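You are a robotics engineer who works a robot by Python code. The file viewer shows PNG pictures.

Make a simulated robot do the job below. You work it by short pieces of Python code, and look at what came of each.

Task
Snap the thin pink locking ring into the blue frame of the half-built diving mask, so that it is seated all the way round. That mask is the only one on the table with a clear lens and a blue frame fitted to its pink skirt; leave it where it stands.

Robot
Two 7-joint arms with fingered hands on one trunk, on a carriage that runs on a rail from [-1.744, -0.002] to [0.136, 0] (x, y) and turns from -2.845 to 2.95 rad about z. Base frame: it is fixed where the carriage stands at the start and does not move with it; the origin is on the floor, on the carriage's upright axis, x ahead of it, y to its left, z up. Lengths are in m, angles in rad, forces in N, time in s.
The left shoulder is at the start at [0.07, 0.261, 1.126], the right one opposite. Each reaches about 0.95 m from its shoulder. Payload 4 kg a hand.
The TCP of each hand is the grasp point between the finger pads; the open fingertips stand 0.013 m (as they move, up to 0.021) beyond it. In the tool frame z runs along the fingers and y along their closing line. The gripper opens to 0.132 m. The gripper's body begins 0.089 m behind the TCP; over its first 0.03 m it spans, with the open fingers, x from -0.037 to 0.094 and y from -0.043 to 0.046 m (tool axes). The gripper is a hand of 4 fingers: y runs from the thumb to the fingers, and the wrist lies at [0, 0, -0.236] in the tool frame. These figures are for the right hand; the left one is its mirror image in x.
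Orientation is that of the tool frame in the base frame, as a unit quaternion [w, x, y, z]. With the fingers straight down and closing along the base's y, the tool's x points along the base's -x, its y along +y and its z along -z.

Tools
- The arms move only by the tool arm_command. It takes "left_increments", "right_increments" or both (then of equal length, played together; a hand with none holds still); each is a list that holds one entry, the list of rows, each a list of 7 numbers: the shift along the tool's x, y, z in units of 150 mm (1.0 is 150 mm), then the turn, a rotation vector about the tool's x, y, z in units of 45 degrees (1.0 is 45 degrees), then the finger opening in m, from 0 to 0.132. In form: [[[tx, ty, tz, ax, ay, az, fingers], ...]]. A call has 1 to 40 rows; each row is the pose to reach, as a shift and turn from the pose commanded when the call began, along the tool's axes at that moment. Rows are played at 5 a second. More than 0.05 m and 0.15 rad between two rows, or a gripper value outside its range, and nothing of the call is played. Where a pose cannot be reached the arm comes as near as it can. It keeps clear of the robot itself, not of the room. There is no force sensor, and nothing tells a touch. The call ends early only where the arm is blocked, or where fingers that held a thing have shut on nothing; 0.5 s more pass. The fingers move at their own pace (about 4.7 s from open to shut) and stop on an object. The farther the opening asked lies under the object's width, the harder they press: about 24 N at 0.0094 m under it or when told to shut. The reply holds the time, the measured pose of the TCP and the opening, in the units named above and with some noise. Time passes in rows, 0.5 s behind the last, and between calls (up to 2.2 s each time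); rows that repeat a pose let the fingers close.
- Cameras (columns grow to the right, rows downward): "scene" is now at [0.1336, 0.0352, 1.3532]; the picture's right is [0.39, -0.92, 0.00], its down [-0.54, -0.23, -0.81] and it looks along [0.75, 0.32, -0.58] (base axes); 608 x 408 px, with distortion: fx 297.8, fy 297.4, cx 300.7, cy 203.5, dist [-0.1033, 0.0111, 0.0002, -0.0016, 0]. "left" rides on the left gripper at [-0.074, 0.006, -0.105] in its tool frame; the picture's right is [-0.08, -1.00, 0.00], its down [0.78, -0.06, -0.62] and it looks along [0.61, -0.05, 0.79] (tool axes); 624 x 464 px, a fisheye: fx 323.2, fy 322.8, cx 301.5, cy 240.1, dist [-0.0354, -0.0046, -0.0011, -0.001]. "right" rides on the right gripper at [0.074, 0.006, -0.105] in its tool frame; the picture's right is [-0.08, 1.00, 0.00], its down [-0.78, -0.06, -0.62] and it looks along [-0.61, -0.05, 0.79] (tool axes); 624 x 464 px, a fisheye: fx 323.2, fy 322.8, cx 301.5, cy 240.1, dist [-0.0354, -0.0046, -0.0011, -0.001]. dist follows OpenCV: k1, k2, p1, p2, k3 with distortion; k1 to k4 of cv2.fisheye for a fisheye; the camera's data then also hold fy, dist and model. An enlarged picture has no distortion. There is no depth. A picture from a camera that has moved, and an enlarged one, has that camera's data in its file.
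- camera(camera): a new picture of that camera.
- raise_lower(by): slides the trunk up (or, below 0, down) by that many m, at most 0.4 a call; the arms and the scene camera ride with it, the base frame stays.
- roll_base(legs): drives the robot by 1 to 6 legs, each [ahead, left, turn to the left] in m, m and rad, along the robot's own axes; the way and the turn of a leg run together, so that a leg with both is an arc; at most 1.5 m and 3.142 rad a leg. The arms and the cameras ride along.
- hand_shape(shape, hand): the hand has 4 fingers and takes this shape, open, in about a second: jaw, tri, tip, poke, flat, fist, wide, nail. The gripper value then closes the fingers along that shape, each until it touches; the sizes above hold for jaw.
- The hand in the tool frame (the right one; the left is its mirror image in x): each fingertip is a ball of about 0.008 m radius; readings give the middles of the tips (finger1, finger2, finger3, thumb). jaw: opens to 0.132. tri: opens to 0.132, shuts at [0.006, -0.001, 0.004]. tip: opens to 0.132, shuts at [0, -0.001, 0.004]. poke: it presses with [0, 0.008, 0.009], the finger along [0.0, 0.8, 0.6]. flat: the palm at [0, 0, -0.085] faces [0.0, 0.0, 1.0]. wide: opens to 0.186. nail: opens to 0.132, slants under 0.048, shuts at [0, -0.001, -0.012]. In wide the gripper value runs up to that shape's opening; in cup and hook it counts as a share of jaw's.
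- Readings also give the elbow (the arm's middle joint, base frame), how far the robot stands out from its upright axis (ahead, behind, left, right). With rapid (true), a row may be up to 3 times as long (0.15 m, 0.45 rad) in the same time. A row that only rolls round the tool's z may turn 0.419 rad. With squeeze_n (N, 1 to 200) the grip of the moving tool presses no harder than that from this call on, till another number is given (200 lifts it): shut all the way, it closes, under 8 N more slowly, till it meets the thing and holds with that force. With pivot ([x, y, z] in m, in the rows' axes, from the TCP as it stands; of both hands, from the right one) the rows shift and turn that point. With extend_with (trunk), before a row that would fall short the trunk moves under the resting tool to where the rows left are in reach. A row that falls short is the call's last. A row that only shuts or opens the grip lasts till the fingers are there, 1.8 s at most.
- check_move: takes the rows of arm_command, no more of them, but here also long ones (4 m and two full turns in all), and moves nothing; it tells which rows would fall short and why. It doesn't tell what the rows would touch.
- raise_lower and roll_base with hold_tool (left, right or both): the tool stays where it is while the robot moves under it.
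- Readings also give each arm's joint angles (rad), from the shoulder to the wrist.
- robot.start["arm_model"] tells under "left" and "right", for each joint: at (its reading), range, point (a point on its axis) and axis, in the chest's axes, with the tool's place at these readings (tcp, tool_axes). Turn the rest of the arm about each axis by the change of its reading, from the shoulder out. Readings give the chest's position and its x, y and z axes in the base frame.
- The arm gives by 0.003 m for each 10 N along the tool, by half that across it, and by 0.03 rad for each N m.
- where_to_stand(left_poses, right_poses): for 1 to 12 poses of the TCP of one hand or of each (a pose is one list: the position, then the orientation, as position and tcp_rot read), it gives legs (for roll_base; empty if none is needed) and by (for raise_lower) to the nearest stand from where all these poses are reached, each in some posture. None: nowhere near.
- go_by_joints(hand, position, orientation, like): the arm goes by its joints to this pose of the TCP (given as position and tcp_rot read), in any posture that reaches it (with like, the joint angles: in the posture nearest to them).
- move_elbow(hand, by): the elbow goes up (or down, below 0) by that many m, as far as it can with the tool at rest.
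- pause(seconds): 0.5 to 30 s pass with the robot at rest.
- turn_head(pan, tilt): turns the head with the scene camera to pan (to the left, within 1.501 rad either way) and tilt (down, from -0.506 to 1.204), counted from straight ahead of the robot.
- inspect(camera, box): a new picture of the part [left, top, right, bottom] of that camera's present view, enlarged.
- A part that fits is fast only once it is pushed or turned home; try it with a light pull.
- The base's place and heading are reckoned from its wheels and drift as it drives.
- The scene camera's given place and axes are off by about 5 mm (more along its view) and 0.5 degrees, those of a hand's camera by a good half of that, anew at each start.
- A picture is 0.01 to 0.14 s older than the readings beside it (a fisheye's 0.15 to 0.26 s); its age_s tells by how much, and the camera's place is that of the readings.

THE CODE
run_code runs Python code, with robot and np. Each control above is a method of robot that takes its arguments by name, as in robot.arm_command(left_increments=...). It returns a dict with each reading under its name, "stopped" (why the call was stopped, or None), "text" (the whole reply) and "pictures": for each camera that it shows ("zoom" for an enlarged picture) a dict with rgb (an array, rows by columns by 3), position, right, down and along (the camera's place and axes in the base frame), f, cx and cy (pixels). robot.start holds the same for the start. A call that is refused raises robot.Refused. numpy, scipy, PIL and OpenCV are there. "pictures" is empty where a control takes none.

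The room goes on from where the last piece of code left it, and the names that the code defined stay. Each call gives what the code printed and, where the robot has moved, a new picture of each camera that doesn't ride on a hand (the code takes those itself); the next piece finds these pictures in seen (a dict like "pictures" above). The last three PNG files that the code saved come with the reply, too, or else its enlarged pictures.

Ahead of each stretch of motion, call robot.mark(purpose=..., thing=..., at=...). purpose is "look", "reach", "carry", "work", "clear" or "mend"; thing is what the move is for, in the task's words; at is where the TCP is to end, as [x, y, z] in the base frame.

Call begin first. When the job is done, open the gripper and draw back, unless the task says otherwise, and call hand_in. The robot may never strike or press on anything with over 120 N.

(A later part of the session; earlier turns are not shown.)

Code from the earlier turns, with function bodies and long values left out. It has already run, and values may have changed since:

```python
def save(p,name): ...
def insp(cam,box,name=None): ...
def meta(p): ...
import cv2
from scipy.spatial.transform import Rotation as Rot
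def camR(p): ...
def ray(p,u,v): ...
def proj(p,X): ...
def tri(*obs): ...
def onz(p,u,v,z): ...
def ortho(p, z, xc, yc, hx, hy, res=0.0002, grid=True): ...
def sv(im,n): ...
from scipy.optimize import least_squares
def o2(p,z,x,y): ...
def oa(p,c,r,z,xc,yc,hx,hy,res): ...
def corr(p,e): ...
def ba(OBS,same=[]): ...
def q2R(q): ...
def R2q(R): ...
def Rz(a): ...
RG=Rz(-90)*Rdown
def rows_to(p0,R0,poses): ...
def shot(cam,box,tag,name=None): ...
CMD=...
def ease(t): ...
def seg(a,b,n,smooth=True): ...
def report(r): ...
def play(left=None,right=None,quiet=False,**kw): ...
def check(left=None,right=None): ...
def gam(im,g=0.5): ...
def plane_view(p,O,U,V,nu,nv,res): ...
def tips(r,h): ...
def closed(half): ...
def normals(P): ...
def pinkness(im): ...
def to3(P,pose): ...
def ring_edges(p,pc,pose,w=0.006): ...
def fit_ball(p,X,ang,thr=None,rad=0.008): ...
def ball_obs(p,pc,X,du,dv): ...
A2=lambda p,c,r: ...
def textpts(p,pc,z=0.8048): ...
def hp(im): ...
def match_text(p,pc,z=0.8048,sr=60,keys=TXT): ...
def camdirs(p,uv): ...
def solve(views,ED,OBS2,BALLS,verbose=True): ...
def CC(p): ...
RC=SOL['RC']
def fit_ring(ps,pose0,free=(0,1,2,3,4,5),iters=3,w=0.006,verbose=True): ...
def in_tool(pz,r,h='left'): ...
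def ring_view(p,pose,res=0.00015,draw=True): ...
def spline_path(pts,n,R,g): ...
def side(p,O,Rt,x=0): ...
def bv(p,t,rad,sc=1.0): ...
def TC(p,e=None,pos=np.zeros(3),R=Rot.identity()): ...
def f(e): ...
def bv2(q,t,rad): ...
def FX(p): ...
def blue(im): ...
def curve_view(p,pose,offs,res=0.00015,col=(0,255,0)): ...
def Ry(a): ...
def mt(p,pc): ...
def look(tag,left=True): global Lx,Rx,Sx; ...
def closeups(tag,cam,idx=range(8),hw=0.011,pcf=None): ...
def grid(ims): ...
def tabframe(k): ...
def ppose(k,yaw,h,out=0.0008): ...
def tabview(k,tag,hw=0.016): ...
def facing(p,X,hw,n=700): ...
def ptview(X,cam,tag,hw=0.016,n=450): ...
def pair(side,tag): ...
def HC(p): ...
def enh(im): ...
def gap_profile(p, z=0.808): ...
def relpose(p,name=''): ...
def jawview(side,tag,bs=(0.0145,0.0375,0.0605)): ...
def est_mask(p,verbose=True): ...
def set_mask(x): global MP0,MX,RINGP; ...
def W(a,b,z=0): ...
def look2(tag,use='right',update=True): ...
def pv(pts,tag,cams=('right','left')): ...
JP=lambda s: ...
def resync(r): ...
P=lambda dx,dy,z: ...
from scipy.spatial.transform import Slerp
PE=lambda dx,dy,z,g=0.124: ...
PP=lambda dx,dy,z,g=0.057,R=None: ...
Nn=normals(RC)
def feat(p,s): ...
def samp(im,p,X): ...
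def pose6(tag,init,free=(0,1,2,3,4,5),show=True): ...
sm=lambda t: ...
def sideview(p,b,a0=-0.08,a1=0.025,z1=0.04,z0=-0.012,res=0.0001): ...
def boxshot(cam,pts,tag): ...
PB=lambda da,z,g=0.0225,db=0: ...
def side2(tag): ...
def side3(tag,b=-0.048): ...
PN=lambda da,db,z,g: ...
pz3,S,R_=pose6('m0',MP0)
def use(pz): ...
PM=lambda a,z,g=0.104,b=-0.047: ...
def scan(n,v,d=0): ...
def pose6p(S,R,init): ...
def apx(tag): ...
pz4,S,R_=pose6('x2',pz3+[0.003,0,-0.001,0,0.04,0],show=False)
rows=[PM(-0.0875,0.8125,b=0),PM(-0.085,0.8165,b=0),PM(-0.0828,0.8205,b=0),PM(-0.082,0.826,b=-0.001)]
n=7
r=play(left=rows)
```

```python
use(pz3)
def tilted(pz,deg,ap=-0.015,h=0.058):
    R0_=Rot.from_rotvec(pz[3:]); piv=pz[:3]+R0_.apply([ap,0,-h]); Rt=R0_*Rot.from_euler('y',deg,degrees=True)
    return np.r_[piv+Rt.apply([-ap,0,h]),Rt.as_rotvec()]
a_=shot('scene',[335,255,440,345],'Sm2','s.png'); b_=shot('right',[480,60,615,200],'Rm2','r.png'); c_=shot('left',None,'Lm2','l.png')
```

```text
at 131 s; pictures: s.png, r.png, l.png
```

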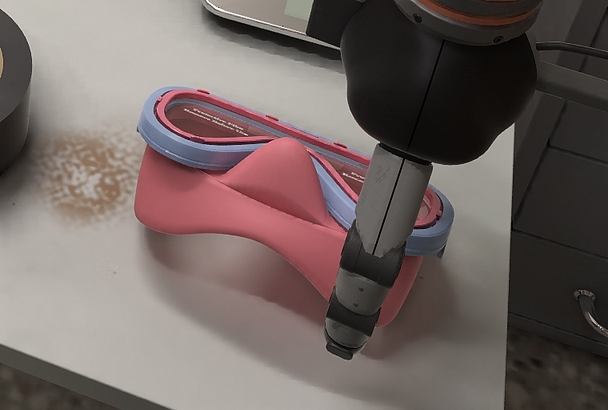

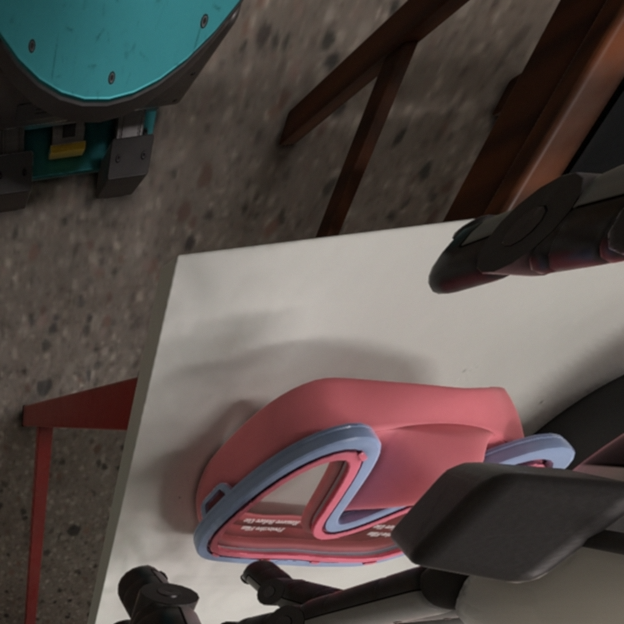

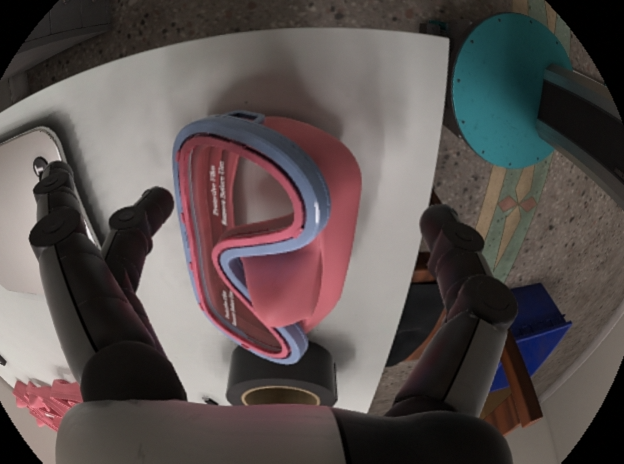

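```python
kp=[(FX(a_),(0.0007,0.0583),(203,91)),(FX(a_),(0.003,0.0189),(272,117)),(FX(a_),(0.003,-0.0189),(341,143)),(FX(a_),(-0.0715,0.0435),(196,138)),(FX(a_),(-0.039,0.0733),(161,98)),(FX(b_),(-0.0715,-0.0435),(364,457)),(FX(b_),(0.003,0.0189),(362,562))]
so=least_squares(lambda q:np.concatenate([proj(p,to3(np.array([[*ab,0.001]]),q))[0]-uv for p,ab,uv in kp]),tilted(pz3,28),x_scale=[.001]*3+[.02]*3,loss='soft_l1')
print(np.round(so.fun,1)); 
pT,S,R_=pose6('m2',so.x)
print('ypr',Rot.from_rotvec(pT[3:]).as_euler('ZYX',degrees=True), Rot.from_rotvec(so.x[3:]).as_euler('ZYX',degrees=True), so.x[:3],pT[:3])
Lz=HC(shot('left',[130,90,470,380],'Lm2z'))
im=Lz['rgb'].copy()
for o in (0.002,0.0085):
    cv2.polylines(im,[np.round(proj(Lz,to3(RC+o*Nn,pT))*8).astype(np.int32)],True,(0,255,0),1,cv2.LINE_AA,3)
sv(im,'l.png')
# axis of the tipping motion
Ra=Rot.from_rotvec(pz3[3:]);Rb_=Rot.from_rotvec(pT[3:]);D=Ra.inv()*Rb_;t=Ra.inv().apply(pT[:3]-pz3[:3]);print(np.degrees(D.as_rotvec()),t)
M=D.as_matrix()[np.ix_([0,2],[0,2])];print('fixed point a,z',np.linalg.solve(np.eye(2)-M,t[[0,2]]))
```

```text
[ -0.6  -0.3  -0.1  -0.9  -0.4  -0.5   5.7  -0.6  -0.3   0.9   0.2  -0.8
 -40.7  -0.7]
m2 shift mm [  2.6  -5.  -20.2] rot deg [ 1.31 30.25 -7.26] rms 0.085 n [4995, 5314]
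ypr [-7.62521202 30.252353   -0.72225377] [-5.78219628 30.89612892  0.24097489] [0.75040671 0.01541747 0.79017019] [0.75110484 0.01633785 0.78777716]
[-0.42637176 30.29595632 -0.6265024 ] [ 0.0259641  -0.00032733 -0.01984445]
fixed point a,z [-0.02366907 -0.05787589]
at 131 s; pictures: a.png, l.png
```

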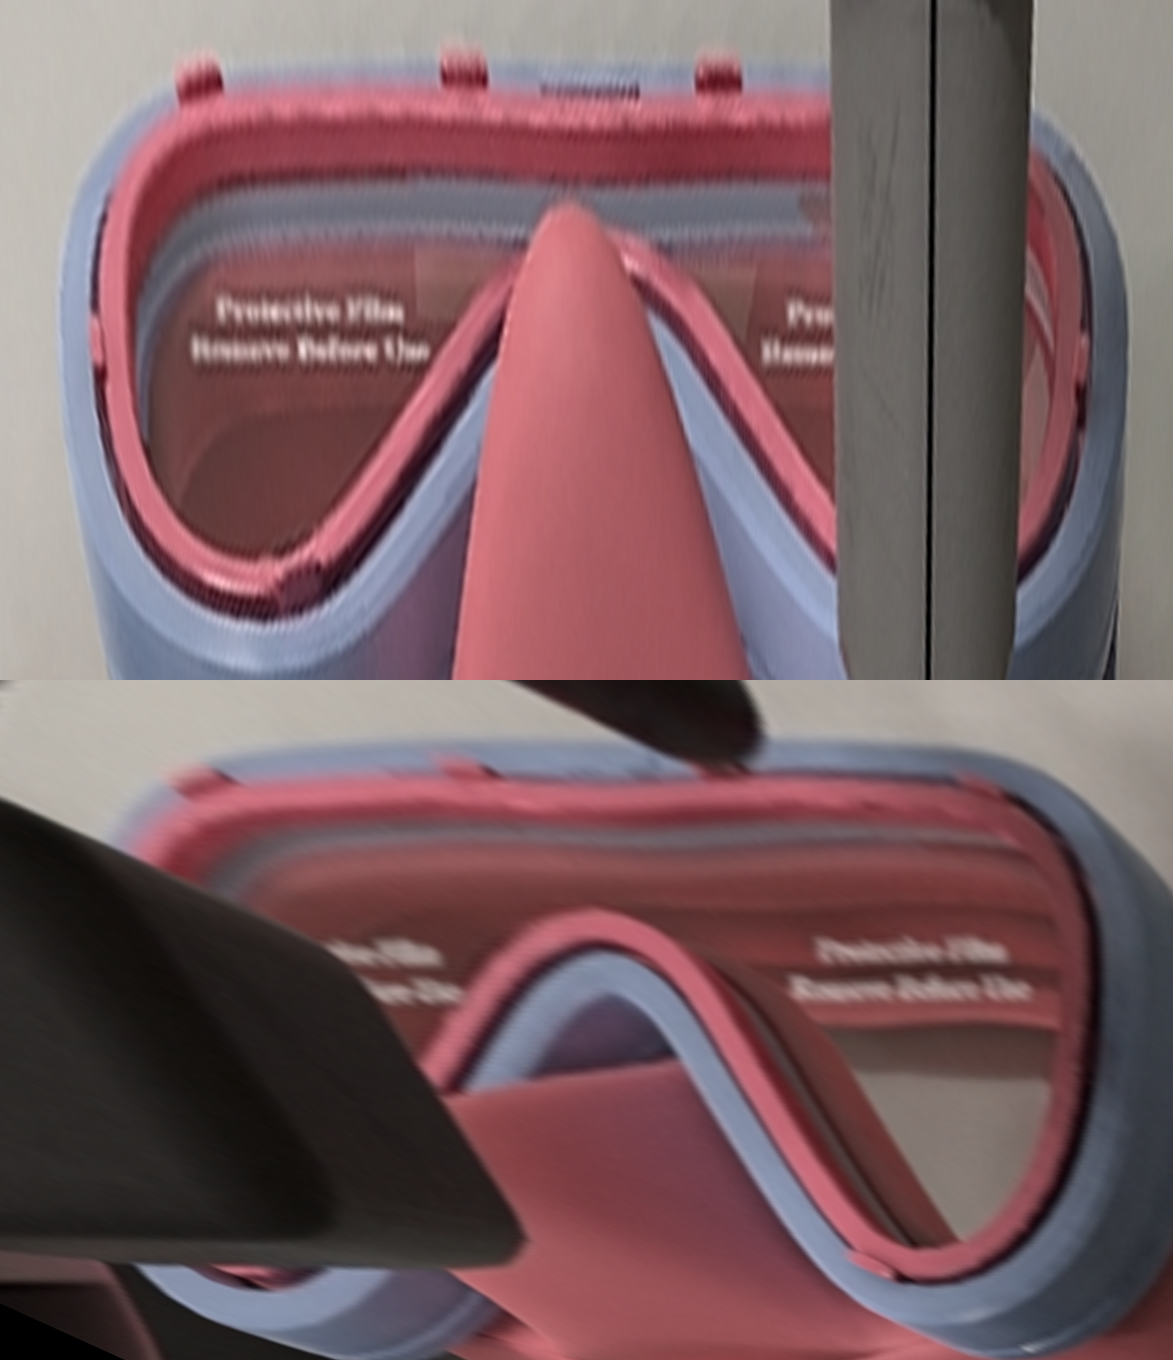

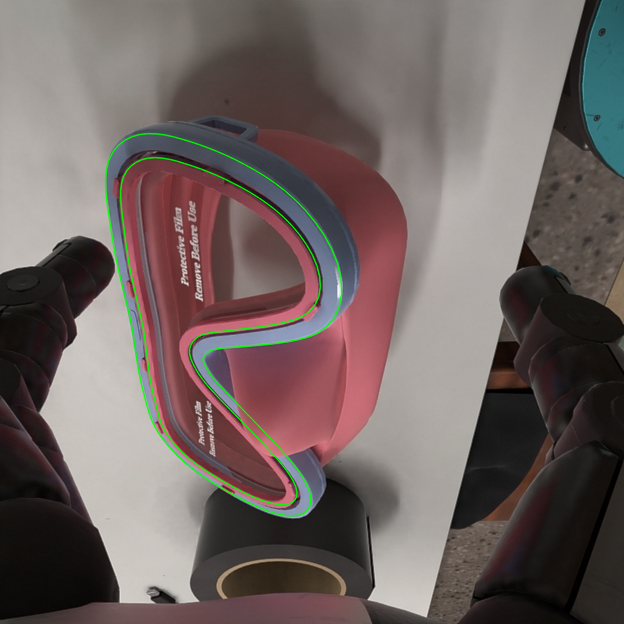

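```python
pT=np.r_[0.7508,0.0161,0.7884,Rot.from_euler('ZYX',[-7.1,30.4,0],degrees=True).as_rotvec()]
def MG(pose,a,b,z,g,lean=0): 
    return (to3(np.array([[a,b,z]]),pose)[0],Rot.from_rotvec(pose[3:])*Ry(lean)*RG,g)
print(r['left_joint angles'],[ (j['range']) for j in robot.start['arm_model']['left']['joints']] if 'joints' in robot.start['arm_model']['left'] else robot.start['arm_model']['left'])
for lean in (0,-4,-8,-14):
    tg=MG(pT,-0.0345,-0.049,-0.002,0.11,lean)
    sl=Slerp([0,1],Rot.concatenate([CMD['left'][1],tg[1]]))
    rows=[(CMD['left'][0]+(tg[0]-CMD['left'][0])*t,sl(t),0.11) for t in np.linspace(0,1,9)[1:]]
    print(lean,np.round(tg[0],4),robot.check_move(left_increments=[rows_to(CMD['left'][0],CMD['left'][1],rows)])['text'])
```

```text
[1.442, 0.161, -1.559, 1.271, -1.691, 1.529, -2.142] {'at': [1.63223, 0.72553, -1.2788, 1.32017, -1.60937, 1.90433, -0.97564], 'range': [[-1.15192, 2.96706], [-0.40143, 2.56563], [-2.56563, 2.56563], [0.03491, 2.51327], [-2.86234, 2.86234], [-2.00713, 2.00713], [-3.00197, 3.00197]], 'point': [[0.07, 0.1879, 0.0], [0.07, 0.261, 0.0], [0.1535, 0.3352, 0.0051], [0.3675, 0.4858, 0.0273], [0.4682, 0.4555, 0.0608], [0.6077, 0.283, 0.1344], [0.6077, 0.2829, 0.0794]], 'axis': [[0.0, -1.0, 0.0], [-0.0613, 0.0, 0.9981], [-0.7467, -0.6636, -0.0459], [0.2495, -0.2154, -0.9441], [-0.7826, 0.5294, -0.3276], [0.5604, 0.8282, -0.0001], [-0.0001, 0.0001, 1.0]], 'slides': [False, False, False, False, False, False, False], 'tcp': [0.6077, 0.2829, -0.1019], 'tool_axes': [[-1.0, -0.0004, -0.0001], [-0.0004, 1.0, -0.0001], [0.0001, -0.0001, -1.0]]}
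0 [ 0.7142 -0.0287  0.8041] every row is in reach
left fingertips at the last pose, as now bent (base frame): [[0.805, -0.063, 0.762], [0.765, -0.035, 0.767], [0.809, -0.017, 0.762], [0.656, -0.021, 0.833]]
-4 [ 0.7142 -0.0287  0.8041] every row is in reach
left fingertips at the last pose, as now bent (base frame): [[0.808, -0.063, 0.768], [0.768, -0.035, 0.771], [0.811, -0.017, 0.768], [0.654, -0.021, 0.829]]
-8 [ 0.7142 -0.0287  0.8041] every row is in reach
left fingertips at the last pose, as now bent (base frame): [[0.81, -0.064, 0.775], [0.77, -0.035, 0.775], [0.813, -0.018, 0.775], [0.653, -0.021, 0.825]]
-14 [ 0.7142 -0.0287  0.8041] every row is in reach
left fingertips at the last pose, as now bent (base frame): [[0.812, -0.064, 0.786], [0.772, -0.036, 0.781], [0.816, -0.018, 0.786], [0.651, -0.021, 0.818]]
at 131 s; pictures: scene
```

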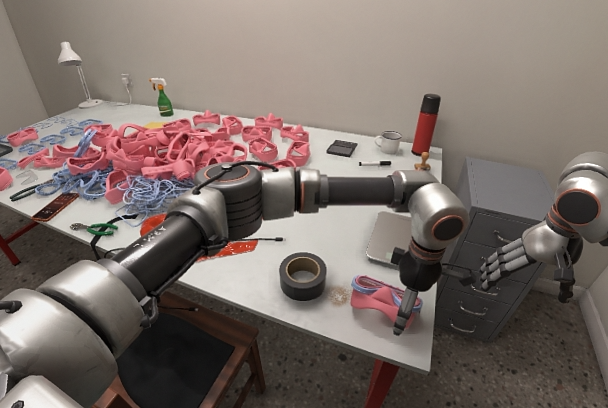

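```python
GR=(-0.0345,-0.047,-0.004)
tg=MG(pT,*GR,0.114,-1)
robot.mark(purpose='mend',thing='half-built diving mask',at=[float(v) for v in tg[0]])
rh=robot.hand_shape(shape='jaw',hand='left'); CMD['left'][2]=0.132
sl=Slerp([0,1],Rot.concatenate([CMD['left'][1],tg[1]])); p0=CMD['left'][0].copy(); n=9; rows=[]
for i in range(1,n+1):
    t=sm(i/n); p=p0+(tg[0]-p0)*t; p[2]+=0.006*np.sin(np.pi*t); p[0]+=0.002*np.sin(np.pi*t)
    rows.append((p,sl(t),0.132-0.018*min(1,i/7)))
r=play(left=rows,squeeze_n=8)
print(r['left_fingertips'])
pq,S,R_=pose6('m3',pT,show=False)
def frv(tag,pose): sv(np.vstack([np.hstack([ptview(to3(np.array([[a,-0.047,-0.006]]),pose)[0],c_,tag,hw=0.028,n=500) for a in (-0.084,0.014)]) for c_ in ('right','left')]),'t.png')
frv('m3',pT); c_=shot('left',None,'Lm3','l.png')
```

```text
left pos [ 0.7127 -0.0269  0.8024] meas-cmd mm [-0.8 -0.3 -0. ] rot err [0.0039 0.0024 0.0044] open 0.1142
right pos [ 0.7349 -0.2284  0.9065] meas-cmd mm [ 1.4  0.9 -0.7] rot err [0.     0.     0.0009] open 0.1319
stopped None t 134.1 chest [0.1302, -0.0004, 1.1255]
[[-0.0236, 0.0638, 0.0063], [-0.0006, 0.0646, 0.0055], [0.0231, 0.0643, 0.0045], [0.0002, -0.0662, 0.0043]]
m3 shift mm [  1.8  -5.2 -19.2] rot deg [ 1.32 30.07 -7.29] rms 0.079 n [5339, 5191]
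at 134 s; pictures: scene, t.png, l.png
```

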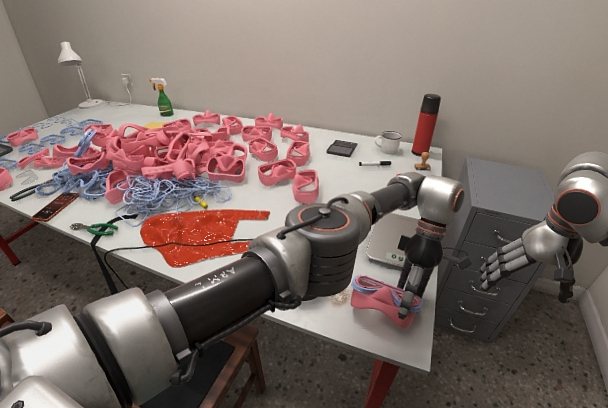

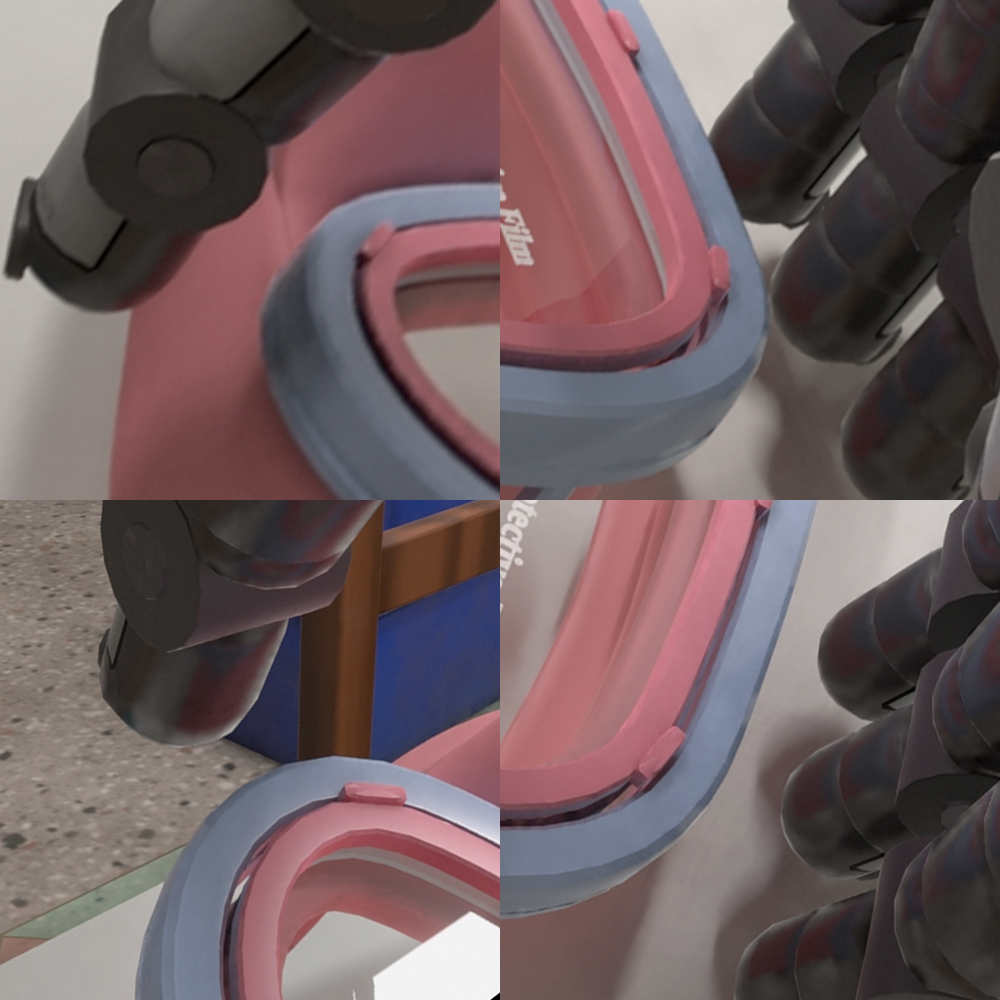

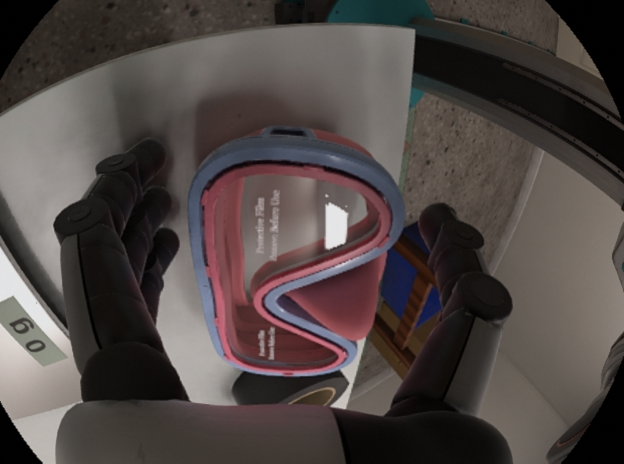

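```python
GR=(-0.0345,-0.0478,-0.004)
r=play(left=[MG(pT,*GR,g,-1) for g in (0.108,0.102,0.096,0.090,0.082)],squeeze_n=10)
print(r['left_fingertips'])
pq,S,R_=pose6('m4',pT,show=False); print(Rot.from_rotvec(pq[3:]).as_euler('ZYX',degrees=True))
frv('m4',pT); c_=shot('left',None,'Lm4','l.png')
```

```text
left pos [ 0.7126 -0.0278  0.8025] meas-cmd mm [-0.8 -0.4  0.1] rot err [0.0005 0.0026 0.0024] open 0.0808
right pos [ 0.7349 -0.2286  0.9064] meas-cmd mm [ 1.4  0.7 -0.8] rot err [0.     0.     0.0009] open 0.1319
stopped None t 137.8 chest [0.1302, -0.0006, 1.1255]
[[-0.0229, 0.0452, 0.0047], [0.0, 0.0502, 0.0048], [0.0239, 0.0506, 0.005], [0.0004, -0.0518, 0.0043]]
m4 shift mm [  1.   -4.7 -18.4] rot deg [ 1.24 28.27 -6.42] rms 0.073 n [5726, 5198]
[-6.65720143 28.28033768 -0.40826142]
at 138 s; pictures: scene, t.png, l.png
```

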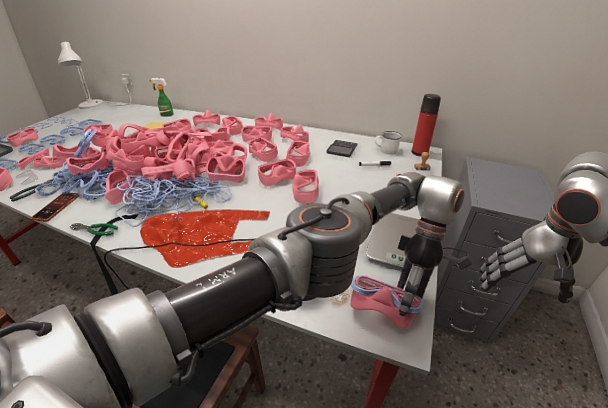

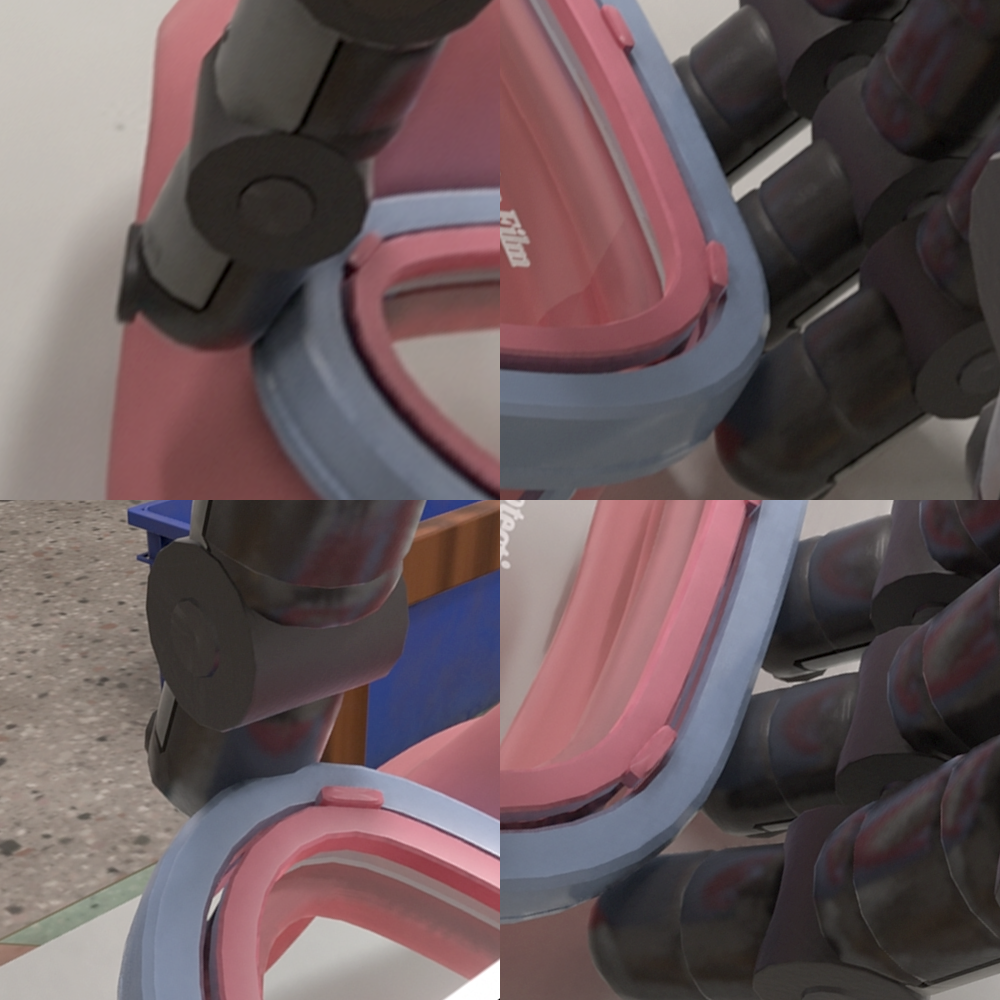

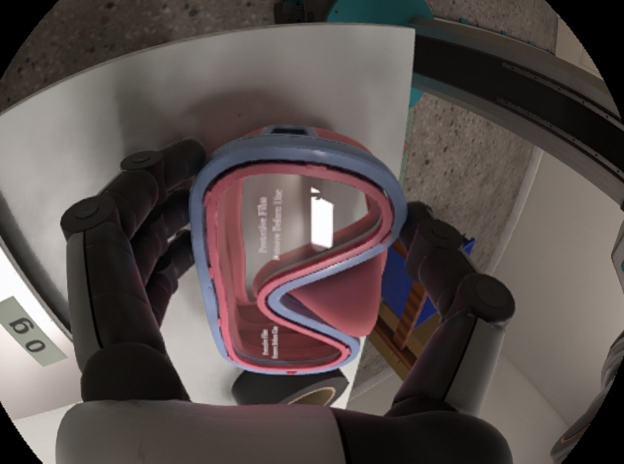

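```python
PIV=np.array([-0.0237,0,-0.058])
Rc=Rot.from_euler('ZYX',[-6.4,28.5,0],degrees=True); pv0=pq[:3]+Rc.apply(PIV); print(pv0); pv0[2]=0.750
oc=pv0-Rc.apply(PIV)
t_rel=Rc.inv().apply(CMD['left'][0]-oc); R_rel=Rc.inv()*CMD['left'][1]; print(t_rel)
pv1=np.array([0.7485,0.0213,0.808])+PIV
sl=Slerp([0,1],Rot.concatenate([Rc,Rot.identity()])); n=11; rows=[]
for i in range(1,n+1):
    t=sm(i/n); Rm_=sl(t); o=pv0+(pv1-pv0)*t-Rm_.apply(PIV)+[0,0,0.0015*np.sin(np.pi*i/n)]
    rows.append((o+Rm_.apply(t_rel),Rm_*R_rel,0.077))
robot.mark(purpose='mend',thing='half-built diving mask',at=[float(v) for v in rows[-1][0]])
r=play(left=rows)
print(r['left_fingertips'])
pq2,S,R_=pose6('m5',[0.7485,0.0213,0.808,0,0,0])
```

```text
[0.70126836 0.02204931 0.74998231]
[-0.03330689 -0.04779916 -0.00358129]
left pos [ 0.7145 -0.027   0.8042] meas-cmd mm [-0.7 -0.5 -0.2] rot err [ 0.0054  0.0041 -0.0007] open 0.0786
right pos [ 0.7349 -0.2287  0.9064] meas-cmd mm [ 1.4  0.6 -0.8] rot err [0.     0.     0.0009] open 0.1319
stopped None t 140.5 chest [0.1302, -0.0006, 1.1255]
[[-0.0226, 0.0439, 0.0049], [-0.0002, 0.0492, 0.0046], [0.0225, 0.0484, 0.0045], [0.001, -0.0517, 0.0026]]
m5 shift mm [-4.8 -0.2  0.6] rot deg [-0.49 -0.6   4.02] rms 0.050 n [6674, 5854]
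at 141 s; pictures: scene, a.png
```

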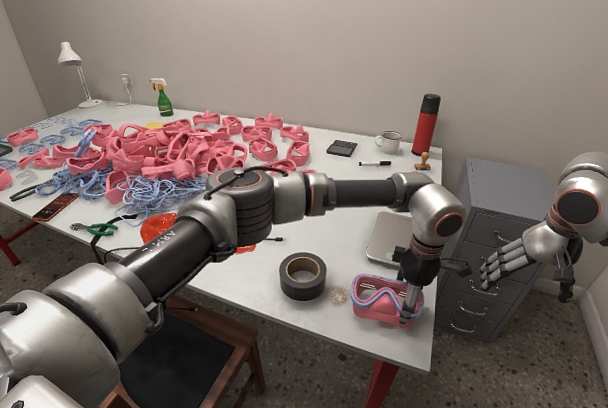

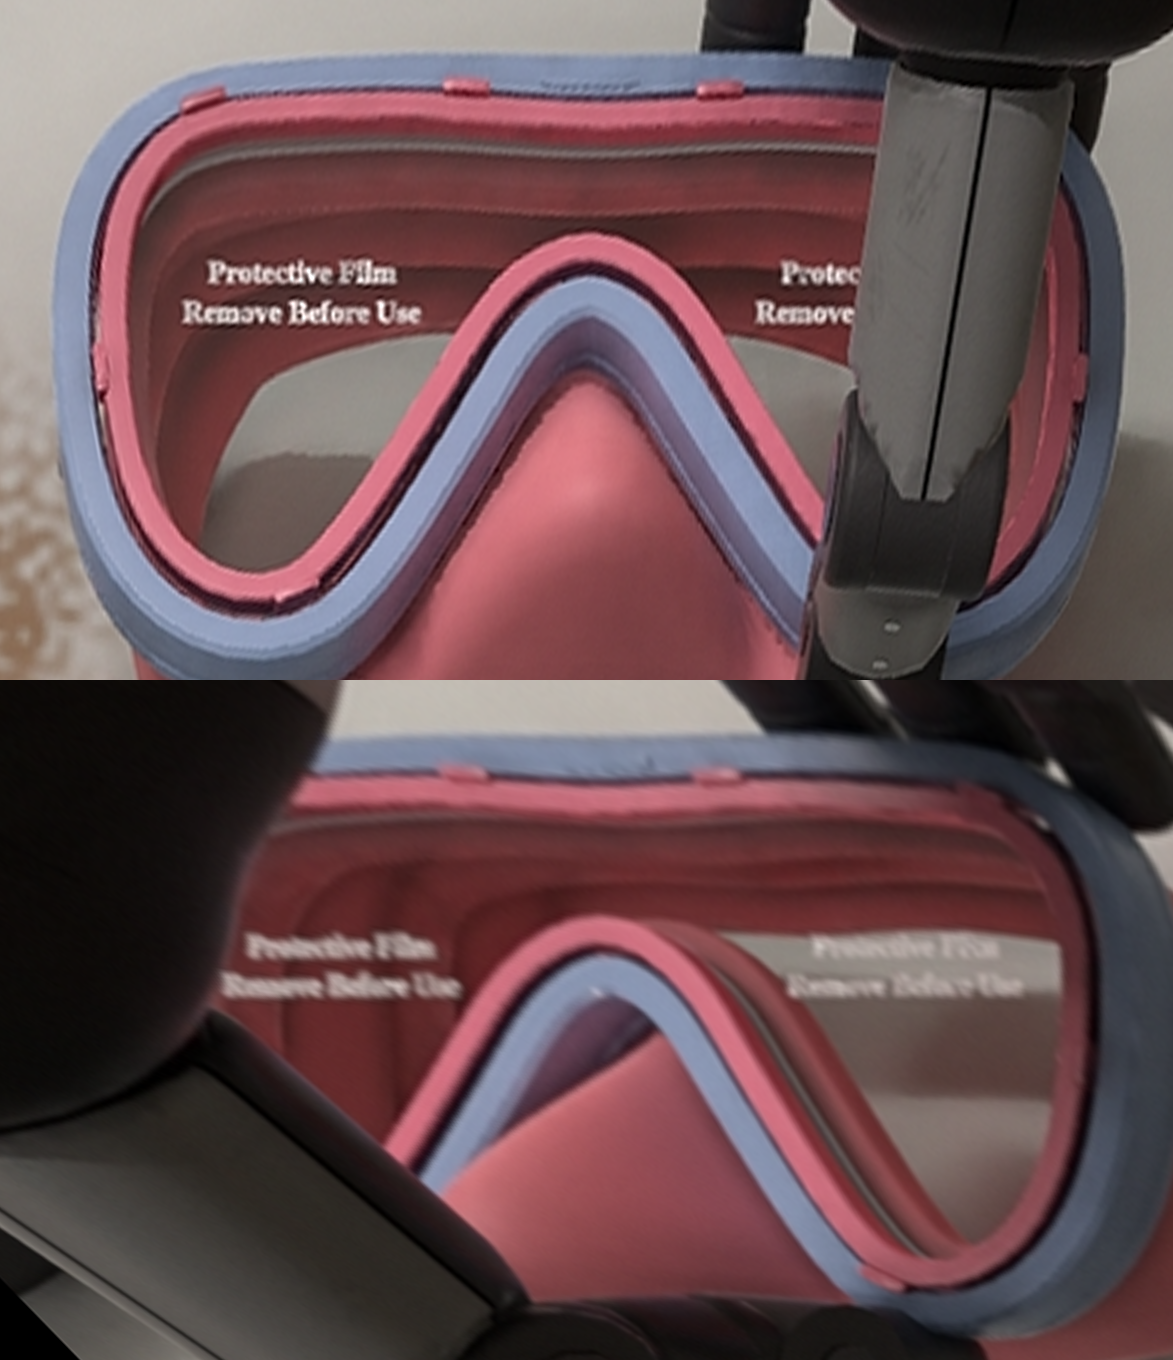

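```python
Rc2=Rot.from_euler('ZYX',[4.02,-0.5,0],degrees=True); o2_=pq2[:3].copy(); o2_[2]=0.8092
t_rel=Rc2.inv().apply(CMD['left'][0]-o2_); R_rel=Rc2.inv()*CMD['left'][1]
pH=np.array([0.7485,0.0213,0.808])+t_rel; p0=CMD['left'][0].copy(); print(pH-p0)
sl=Slerp([0,1],Rot.concatenate([CMD['left'][1],R_rel]))
robot.mark(purpose='mend',thing='half-built diving mask',at=[float(v) for v in pH])
r=play(left=[(p0+(pH-p0)*t,sl(t),0.077) for t in (0.3,0.7,1.0)])
pq3,S,R_=pose6('m6',[0.7485,0.0213,0.808,0,0,0],show=False)
```

```text
[ 0.00146749  0.00233323 -0.00092232]
left pos [ 0.7166 -0.0246  0.8029] meas-cmd mm [-0.1 -0.4 -0.6] rot err [0.0013 0.0054 0.0059] open 0.0785
right pos [ 0.7349 -0.2286  0.9064] meas-cmd mm [ 1.4  0.7 -0.8] rot err [0.     0.     0.0009] open 0.1319
stopped None t 141.5 chest [0.1302, -0.0006, 1.1255]
m6 shift mm [-0.6 -0.4 -0.1] rot deg [-0.09 -0.09  0.69] rms 0.047 n [6510, 6032]
at 141 s; pictures: scene, 1011_zoom.png, 1012_zoom.png
```

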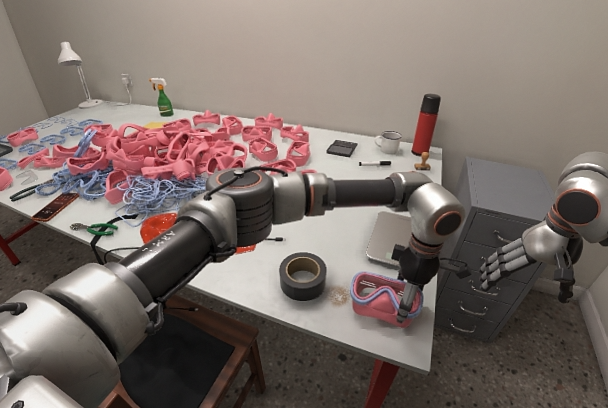

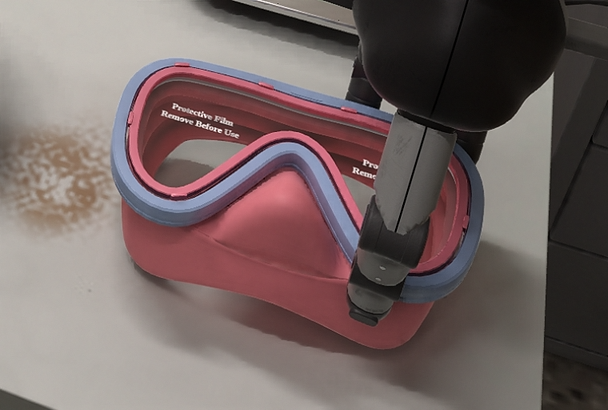

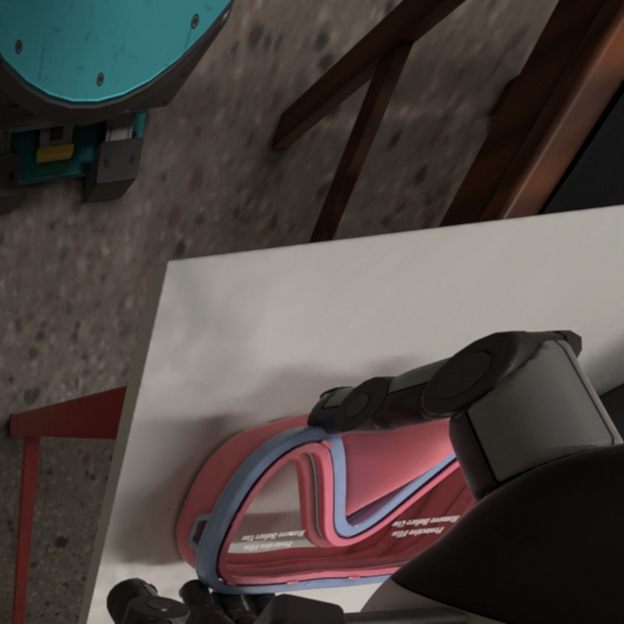

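```python
pE=np.array([0.69,0.06,0.96])
robot.mark(purpose='clear',thing='half-built diving mask',at=[float(v) for v in pE])
p0,R0_=CMD['left'][0].copy(),CMD['left'][1]
r=play(left=[(p0,R0_,g) for g in (0.084,0.092,0.102,0.116)])
print(r['left_fingertips'])
pq4,S,R_=pose6('m7',[0.7485,0.0213,0.808,0,0,0]); use(pq4); e=relpose(FX(S),'S')
```

```text
left pos [ 0.7166 -0.0246  0.803 ] meas-cmd mm [-0.1 -0.4 -0.5] rot err [0.004  0.0053 0.003 ] open 0.1155
right pos [ 0.7348 -0.2286  0.9064] meas-cmd mm [ 1.3  0.7 -0.8] rot err [0.     0.     0.0009] open 0.1319
stopped None t 144.4 chest [0.1302, -0.0006, 1.1255]
[[-0.0233, 0.0657, 0.0052], [-0.0005, 0.066, 0.0047], [0.0222, 0.0661, 0.0054], [-0.0007, -0.068, 0.0028]]
m7 shift mm [-0.8 -0.4 -0.1] rot deg [-0.01 -0.24  0.64] rms 0.047 n [6450, 5961]
S n 115 gap 1.57 dx 0.65 dy 0.03 yaw -0.0102 mad 0.08
at 144 s; pictures: scene, a.png
```

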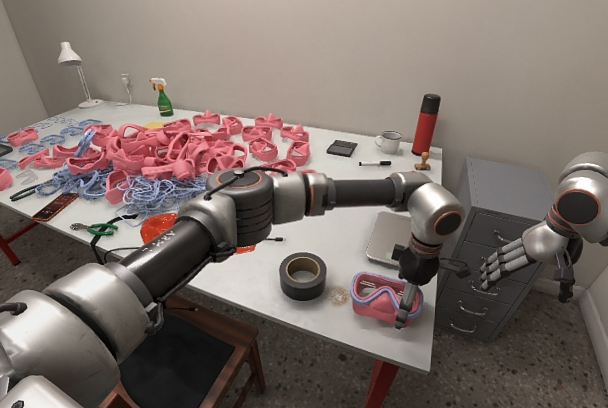

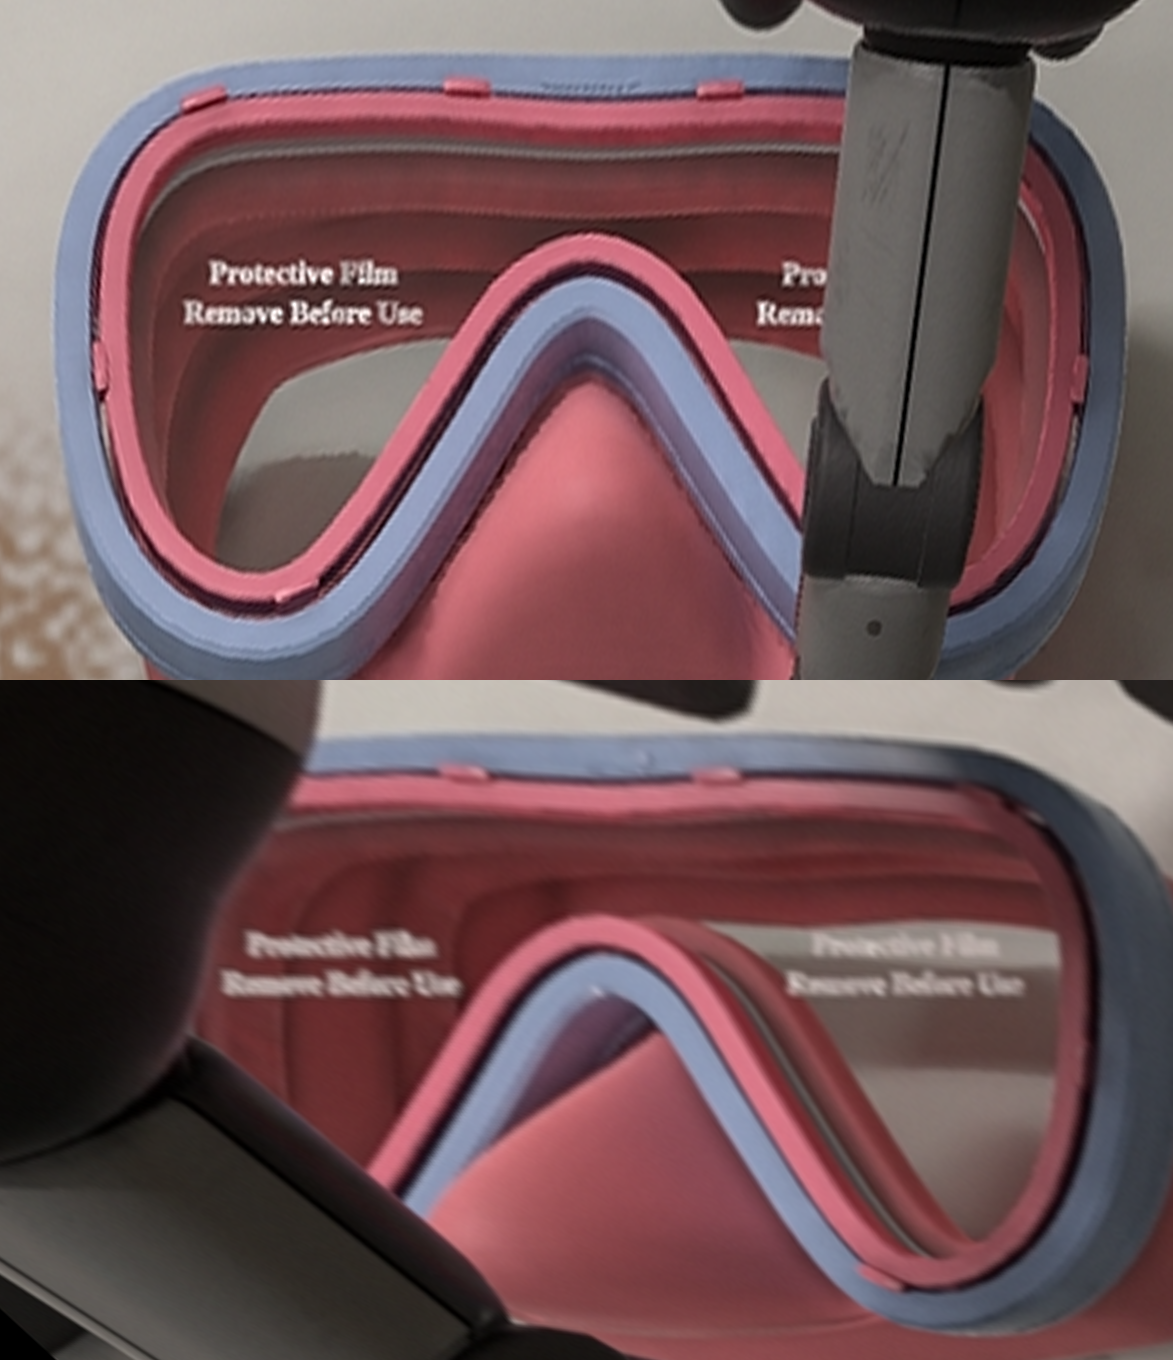

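```python
pE=np.array([0.69,0.09,0.96])
robot.mark(purpose='clear',thing='half-built diving mask',at=[float(v) for v in pE])
n=10; rows=[]
for i in range(1,n+1):
    p=p0+(pE-p0)*sm((i-4)/6); p[2]=p0[2]+(pE[2]-p0[2])*sm(i/9)
    rows.append((p,R0_,min(0.132,0.116+0.005*i)))
r=play(left=rows)
pq5,S,R_=pose6('f',pq4); use(pq5); e=relpose(FX(S),'S'); e=relpose(FX(R_),'R')
_=shot('scene',[265,200,455,360],'Sf','s.png')
sv(np.hstack([robot.start['pictures']['scene']['rgb'],robot.camera(camera='scene')['pictures']['scene']['rgb']]),'cmp.png')
```

```text
left pos [0.6908 0.0894 0.9611] meas-cmd mm [ 0.8 -0.6  1.1] rot err [-0.0005 -0.0016  0.0045] open 0.1307
right pos [ 0.7348 -0.2287  0.9064] meas-cmd mm [ 1.3  0.6 -0.8] rot err [0.     0.     0.0009] open 0.1319
stopped None t 146.8 chest [0.1302, -0.0006, 1.1255]
f shift mm [-0.6 -0.4 -0.4] rot deg [-0.07 -0.37  0.65] rms 0.048 n [6838, 6449]
S n 126 gap 1.60 dx 0.66 dy 0.01 yaw -0.0100 mad 0.08
R n 66 gap 1.61 dx 0.09 dy 0.40 yaw -0.0084 mad 0.09
at 147 s; pictures: scene, a.png, s.png, cmp.png
```

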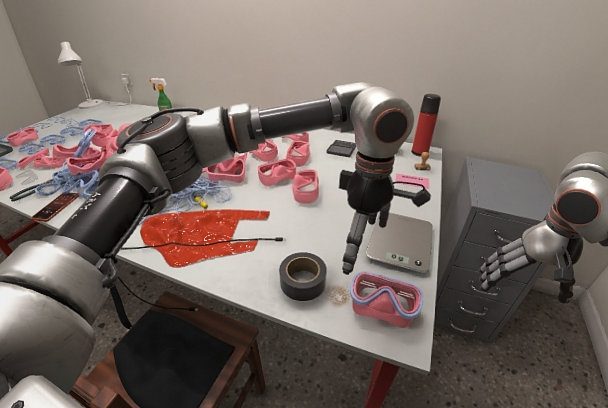

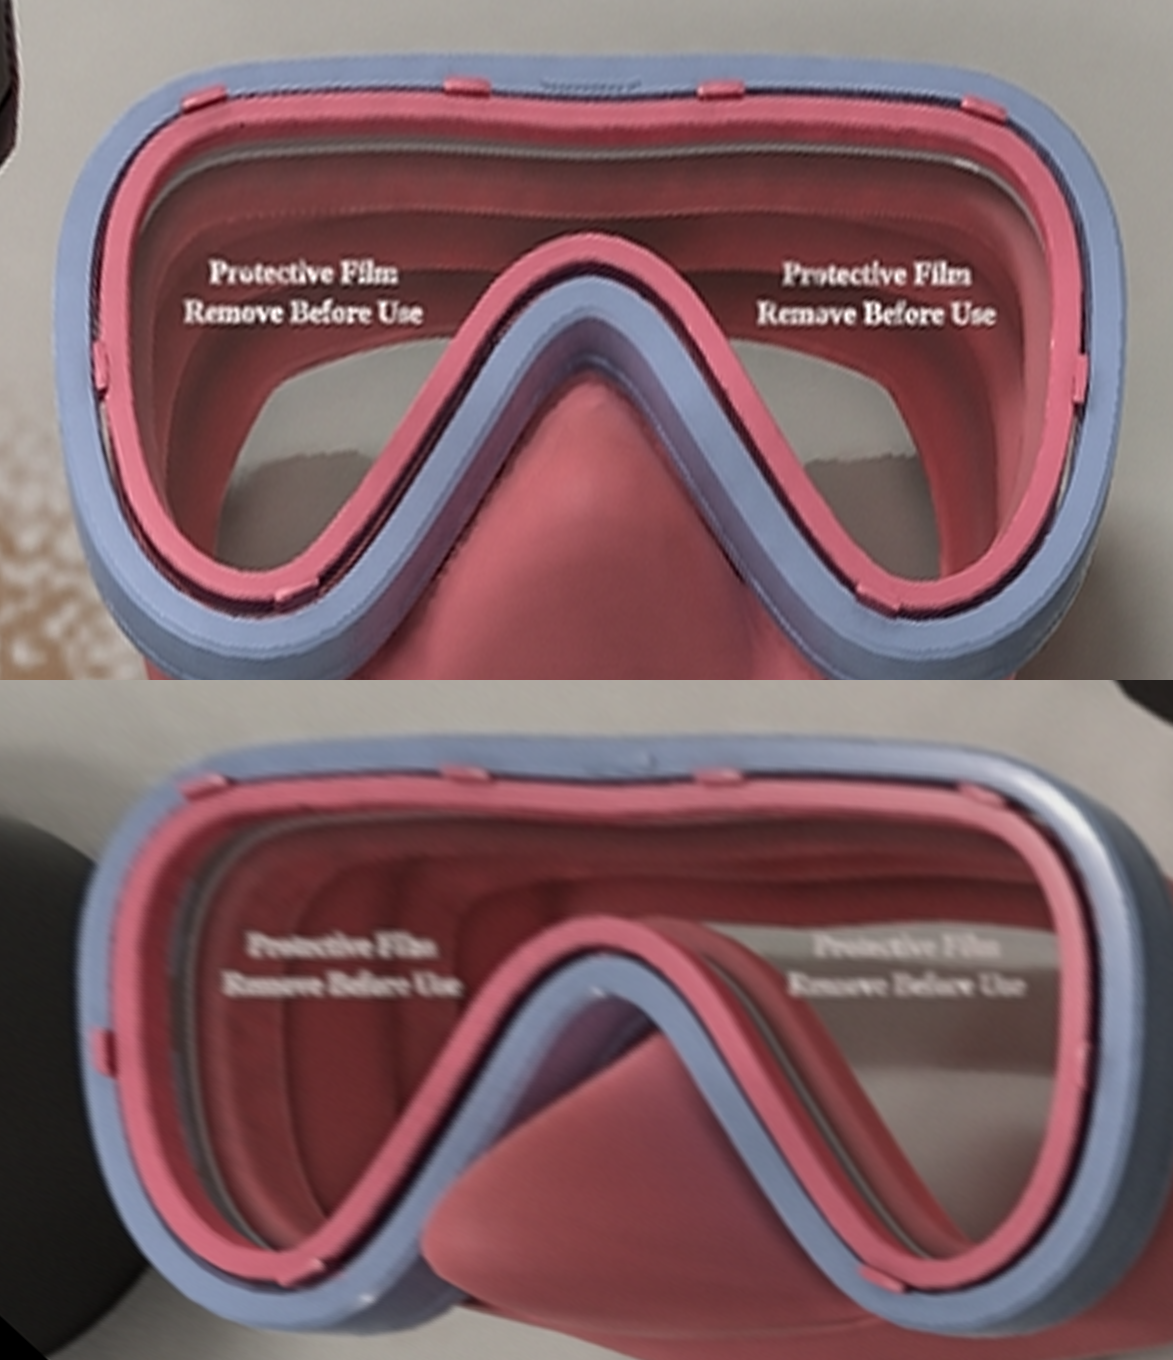

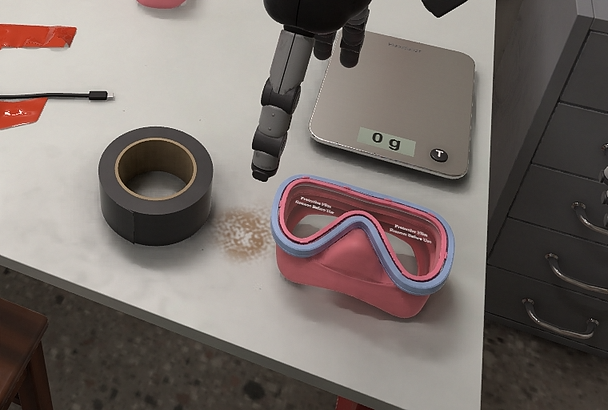

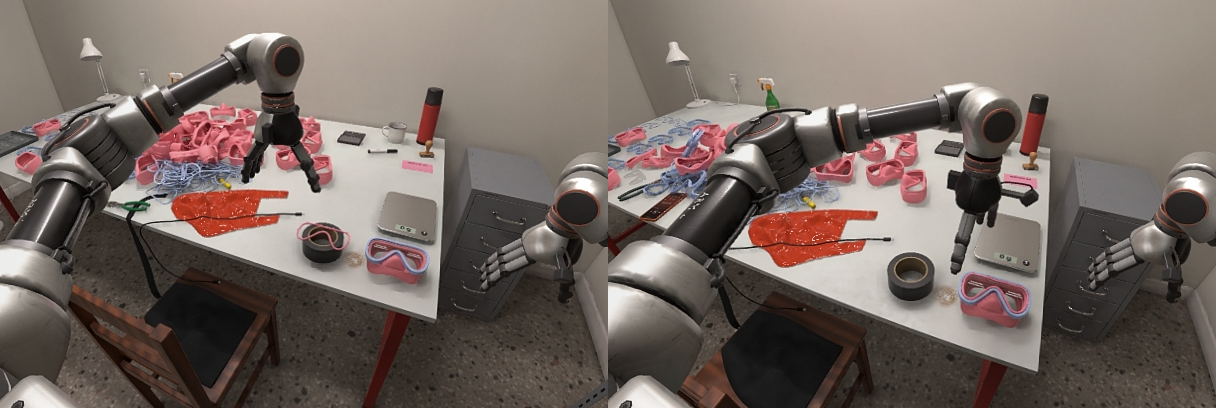

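Request:
hand_in()

```text
Handed in.
```

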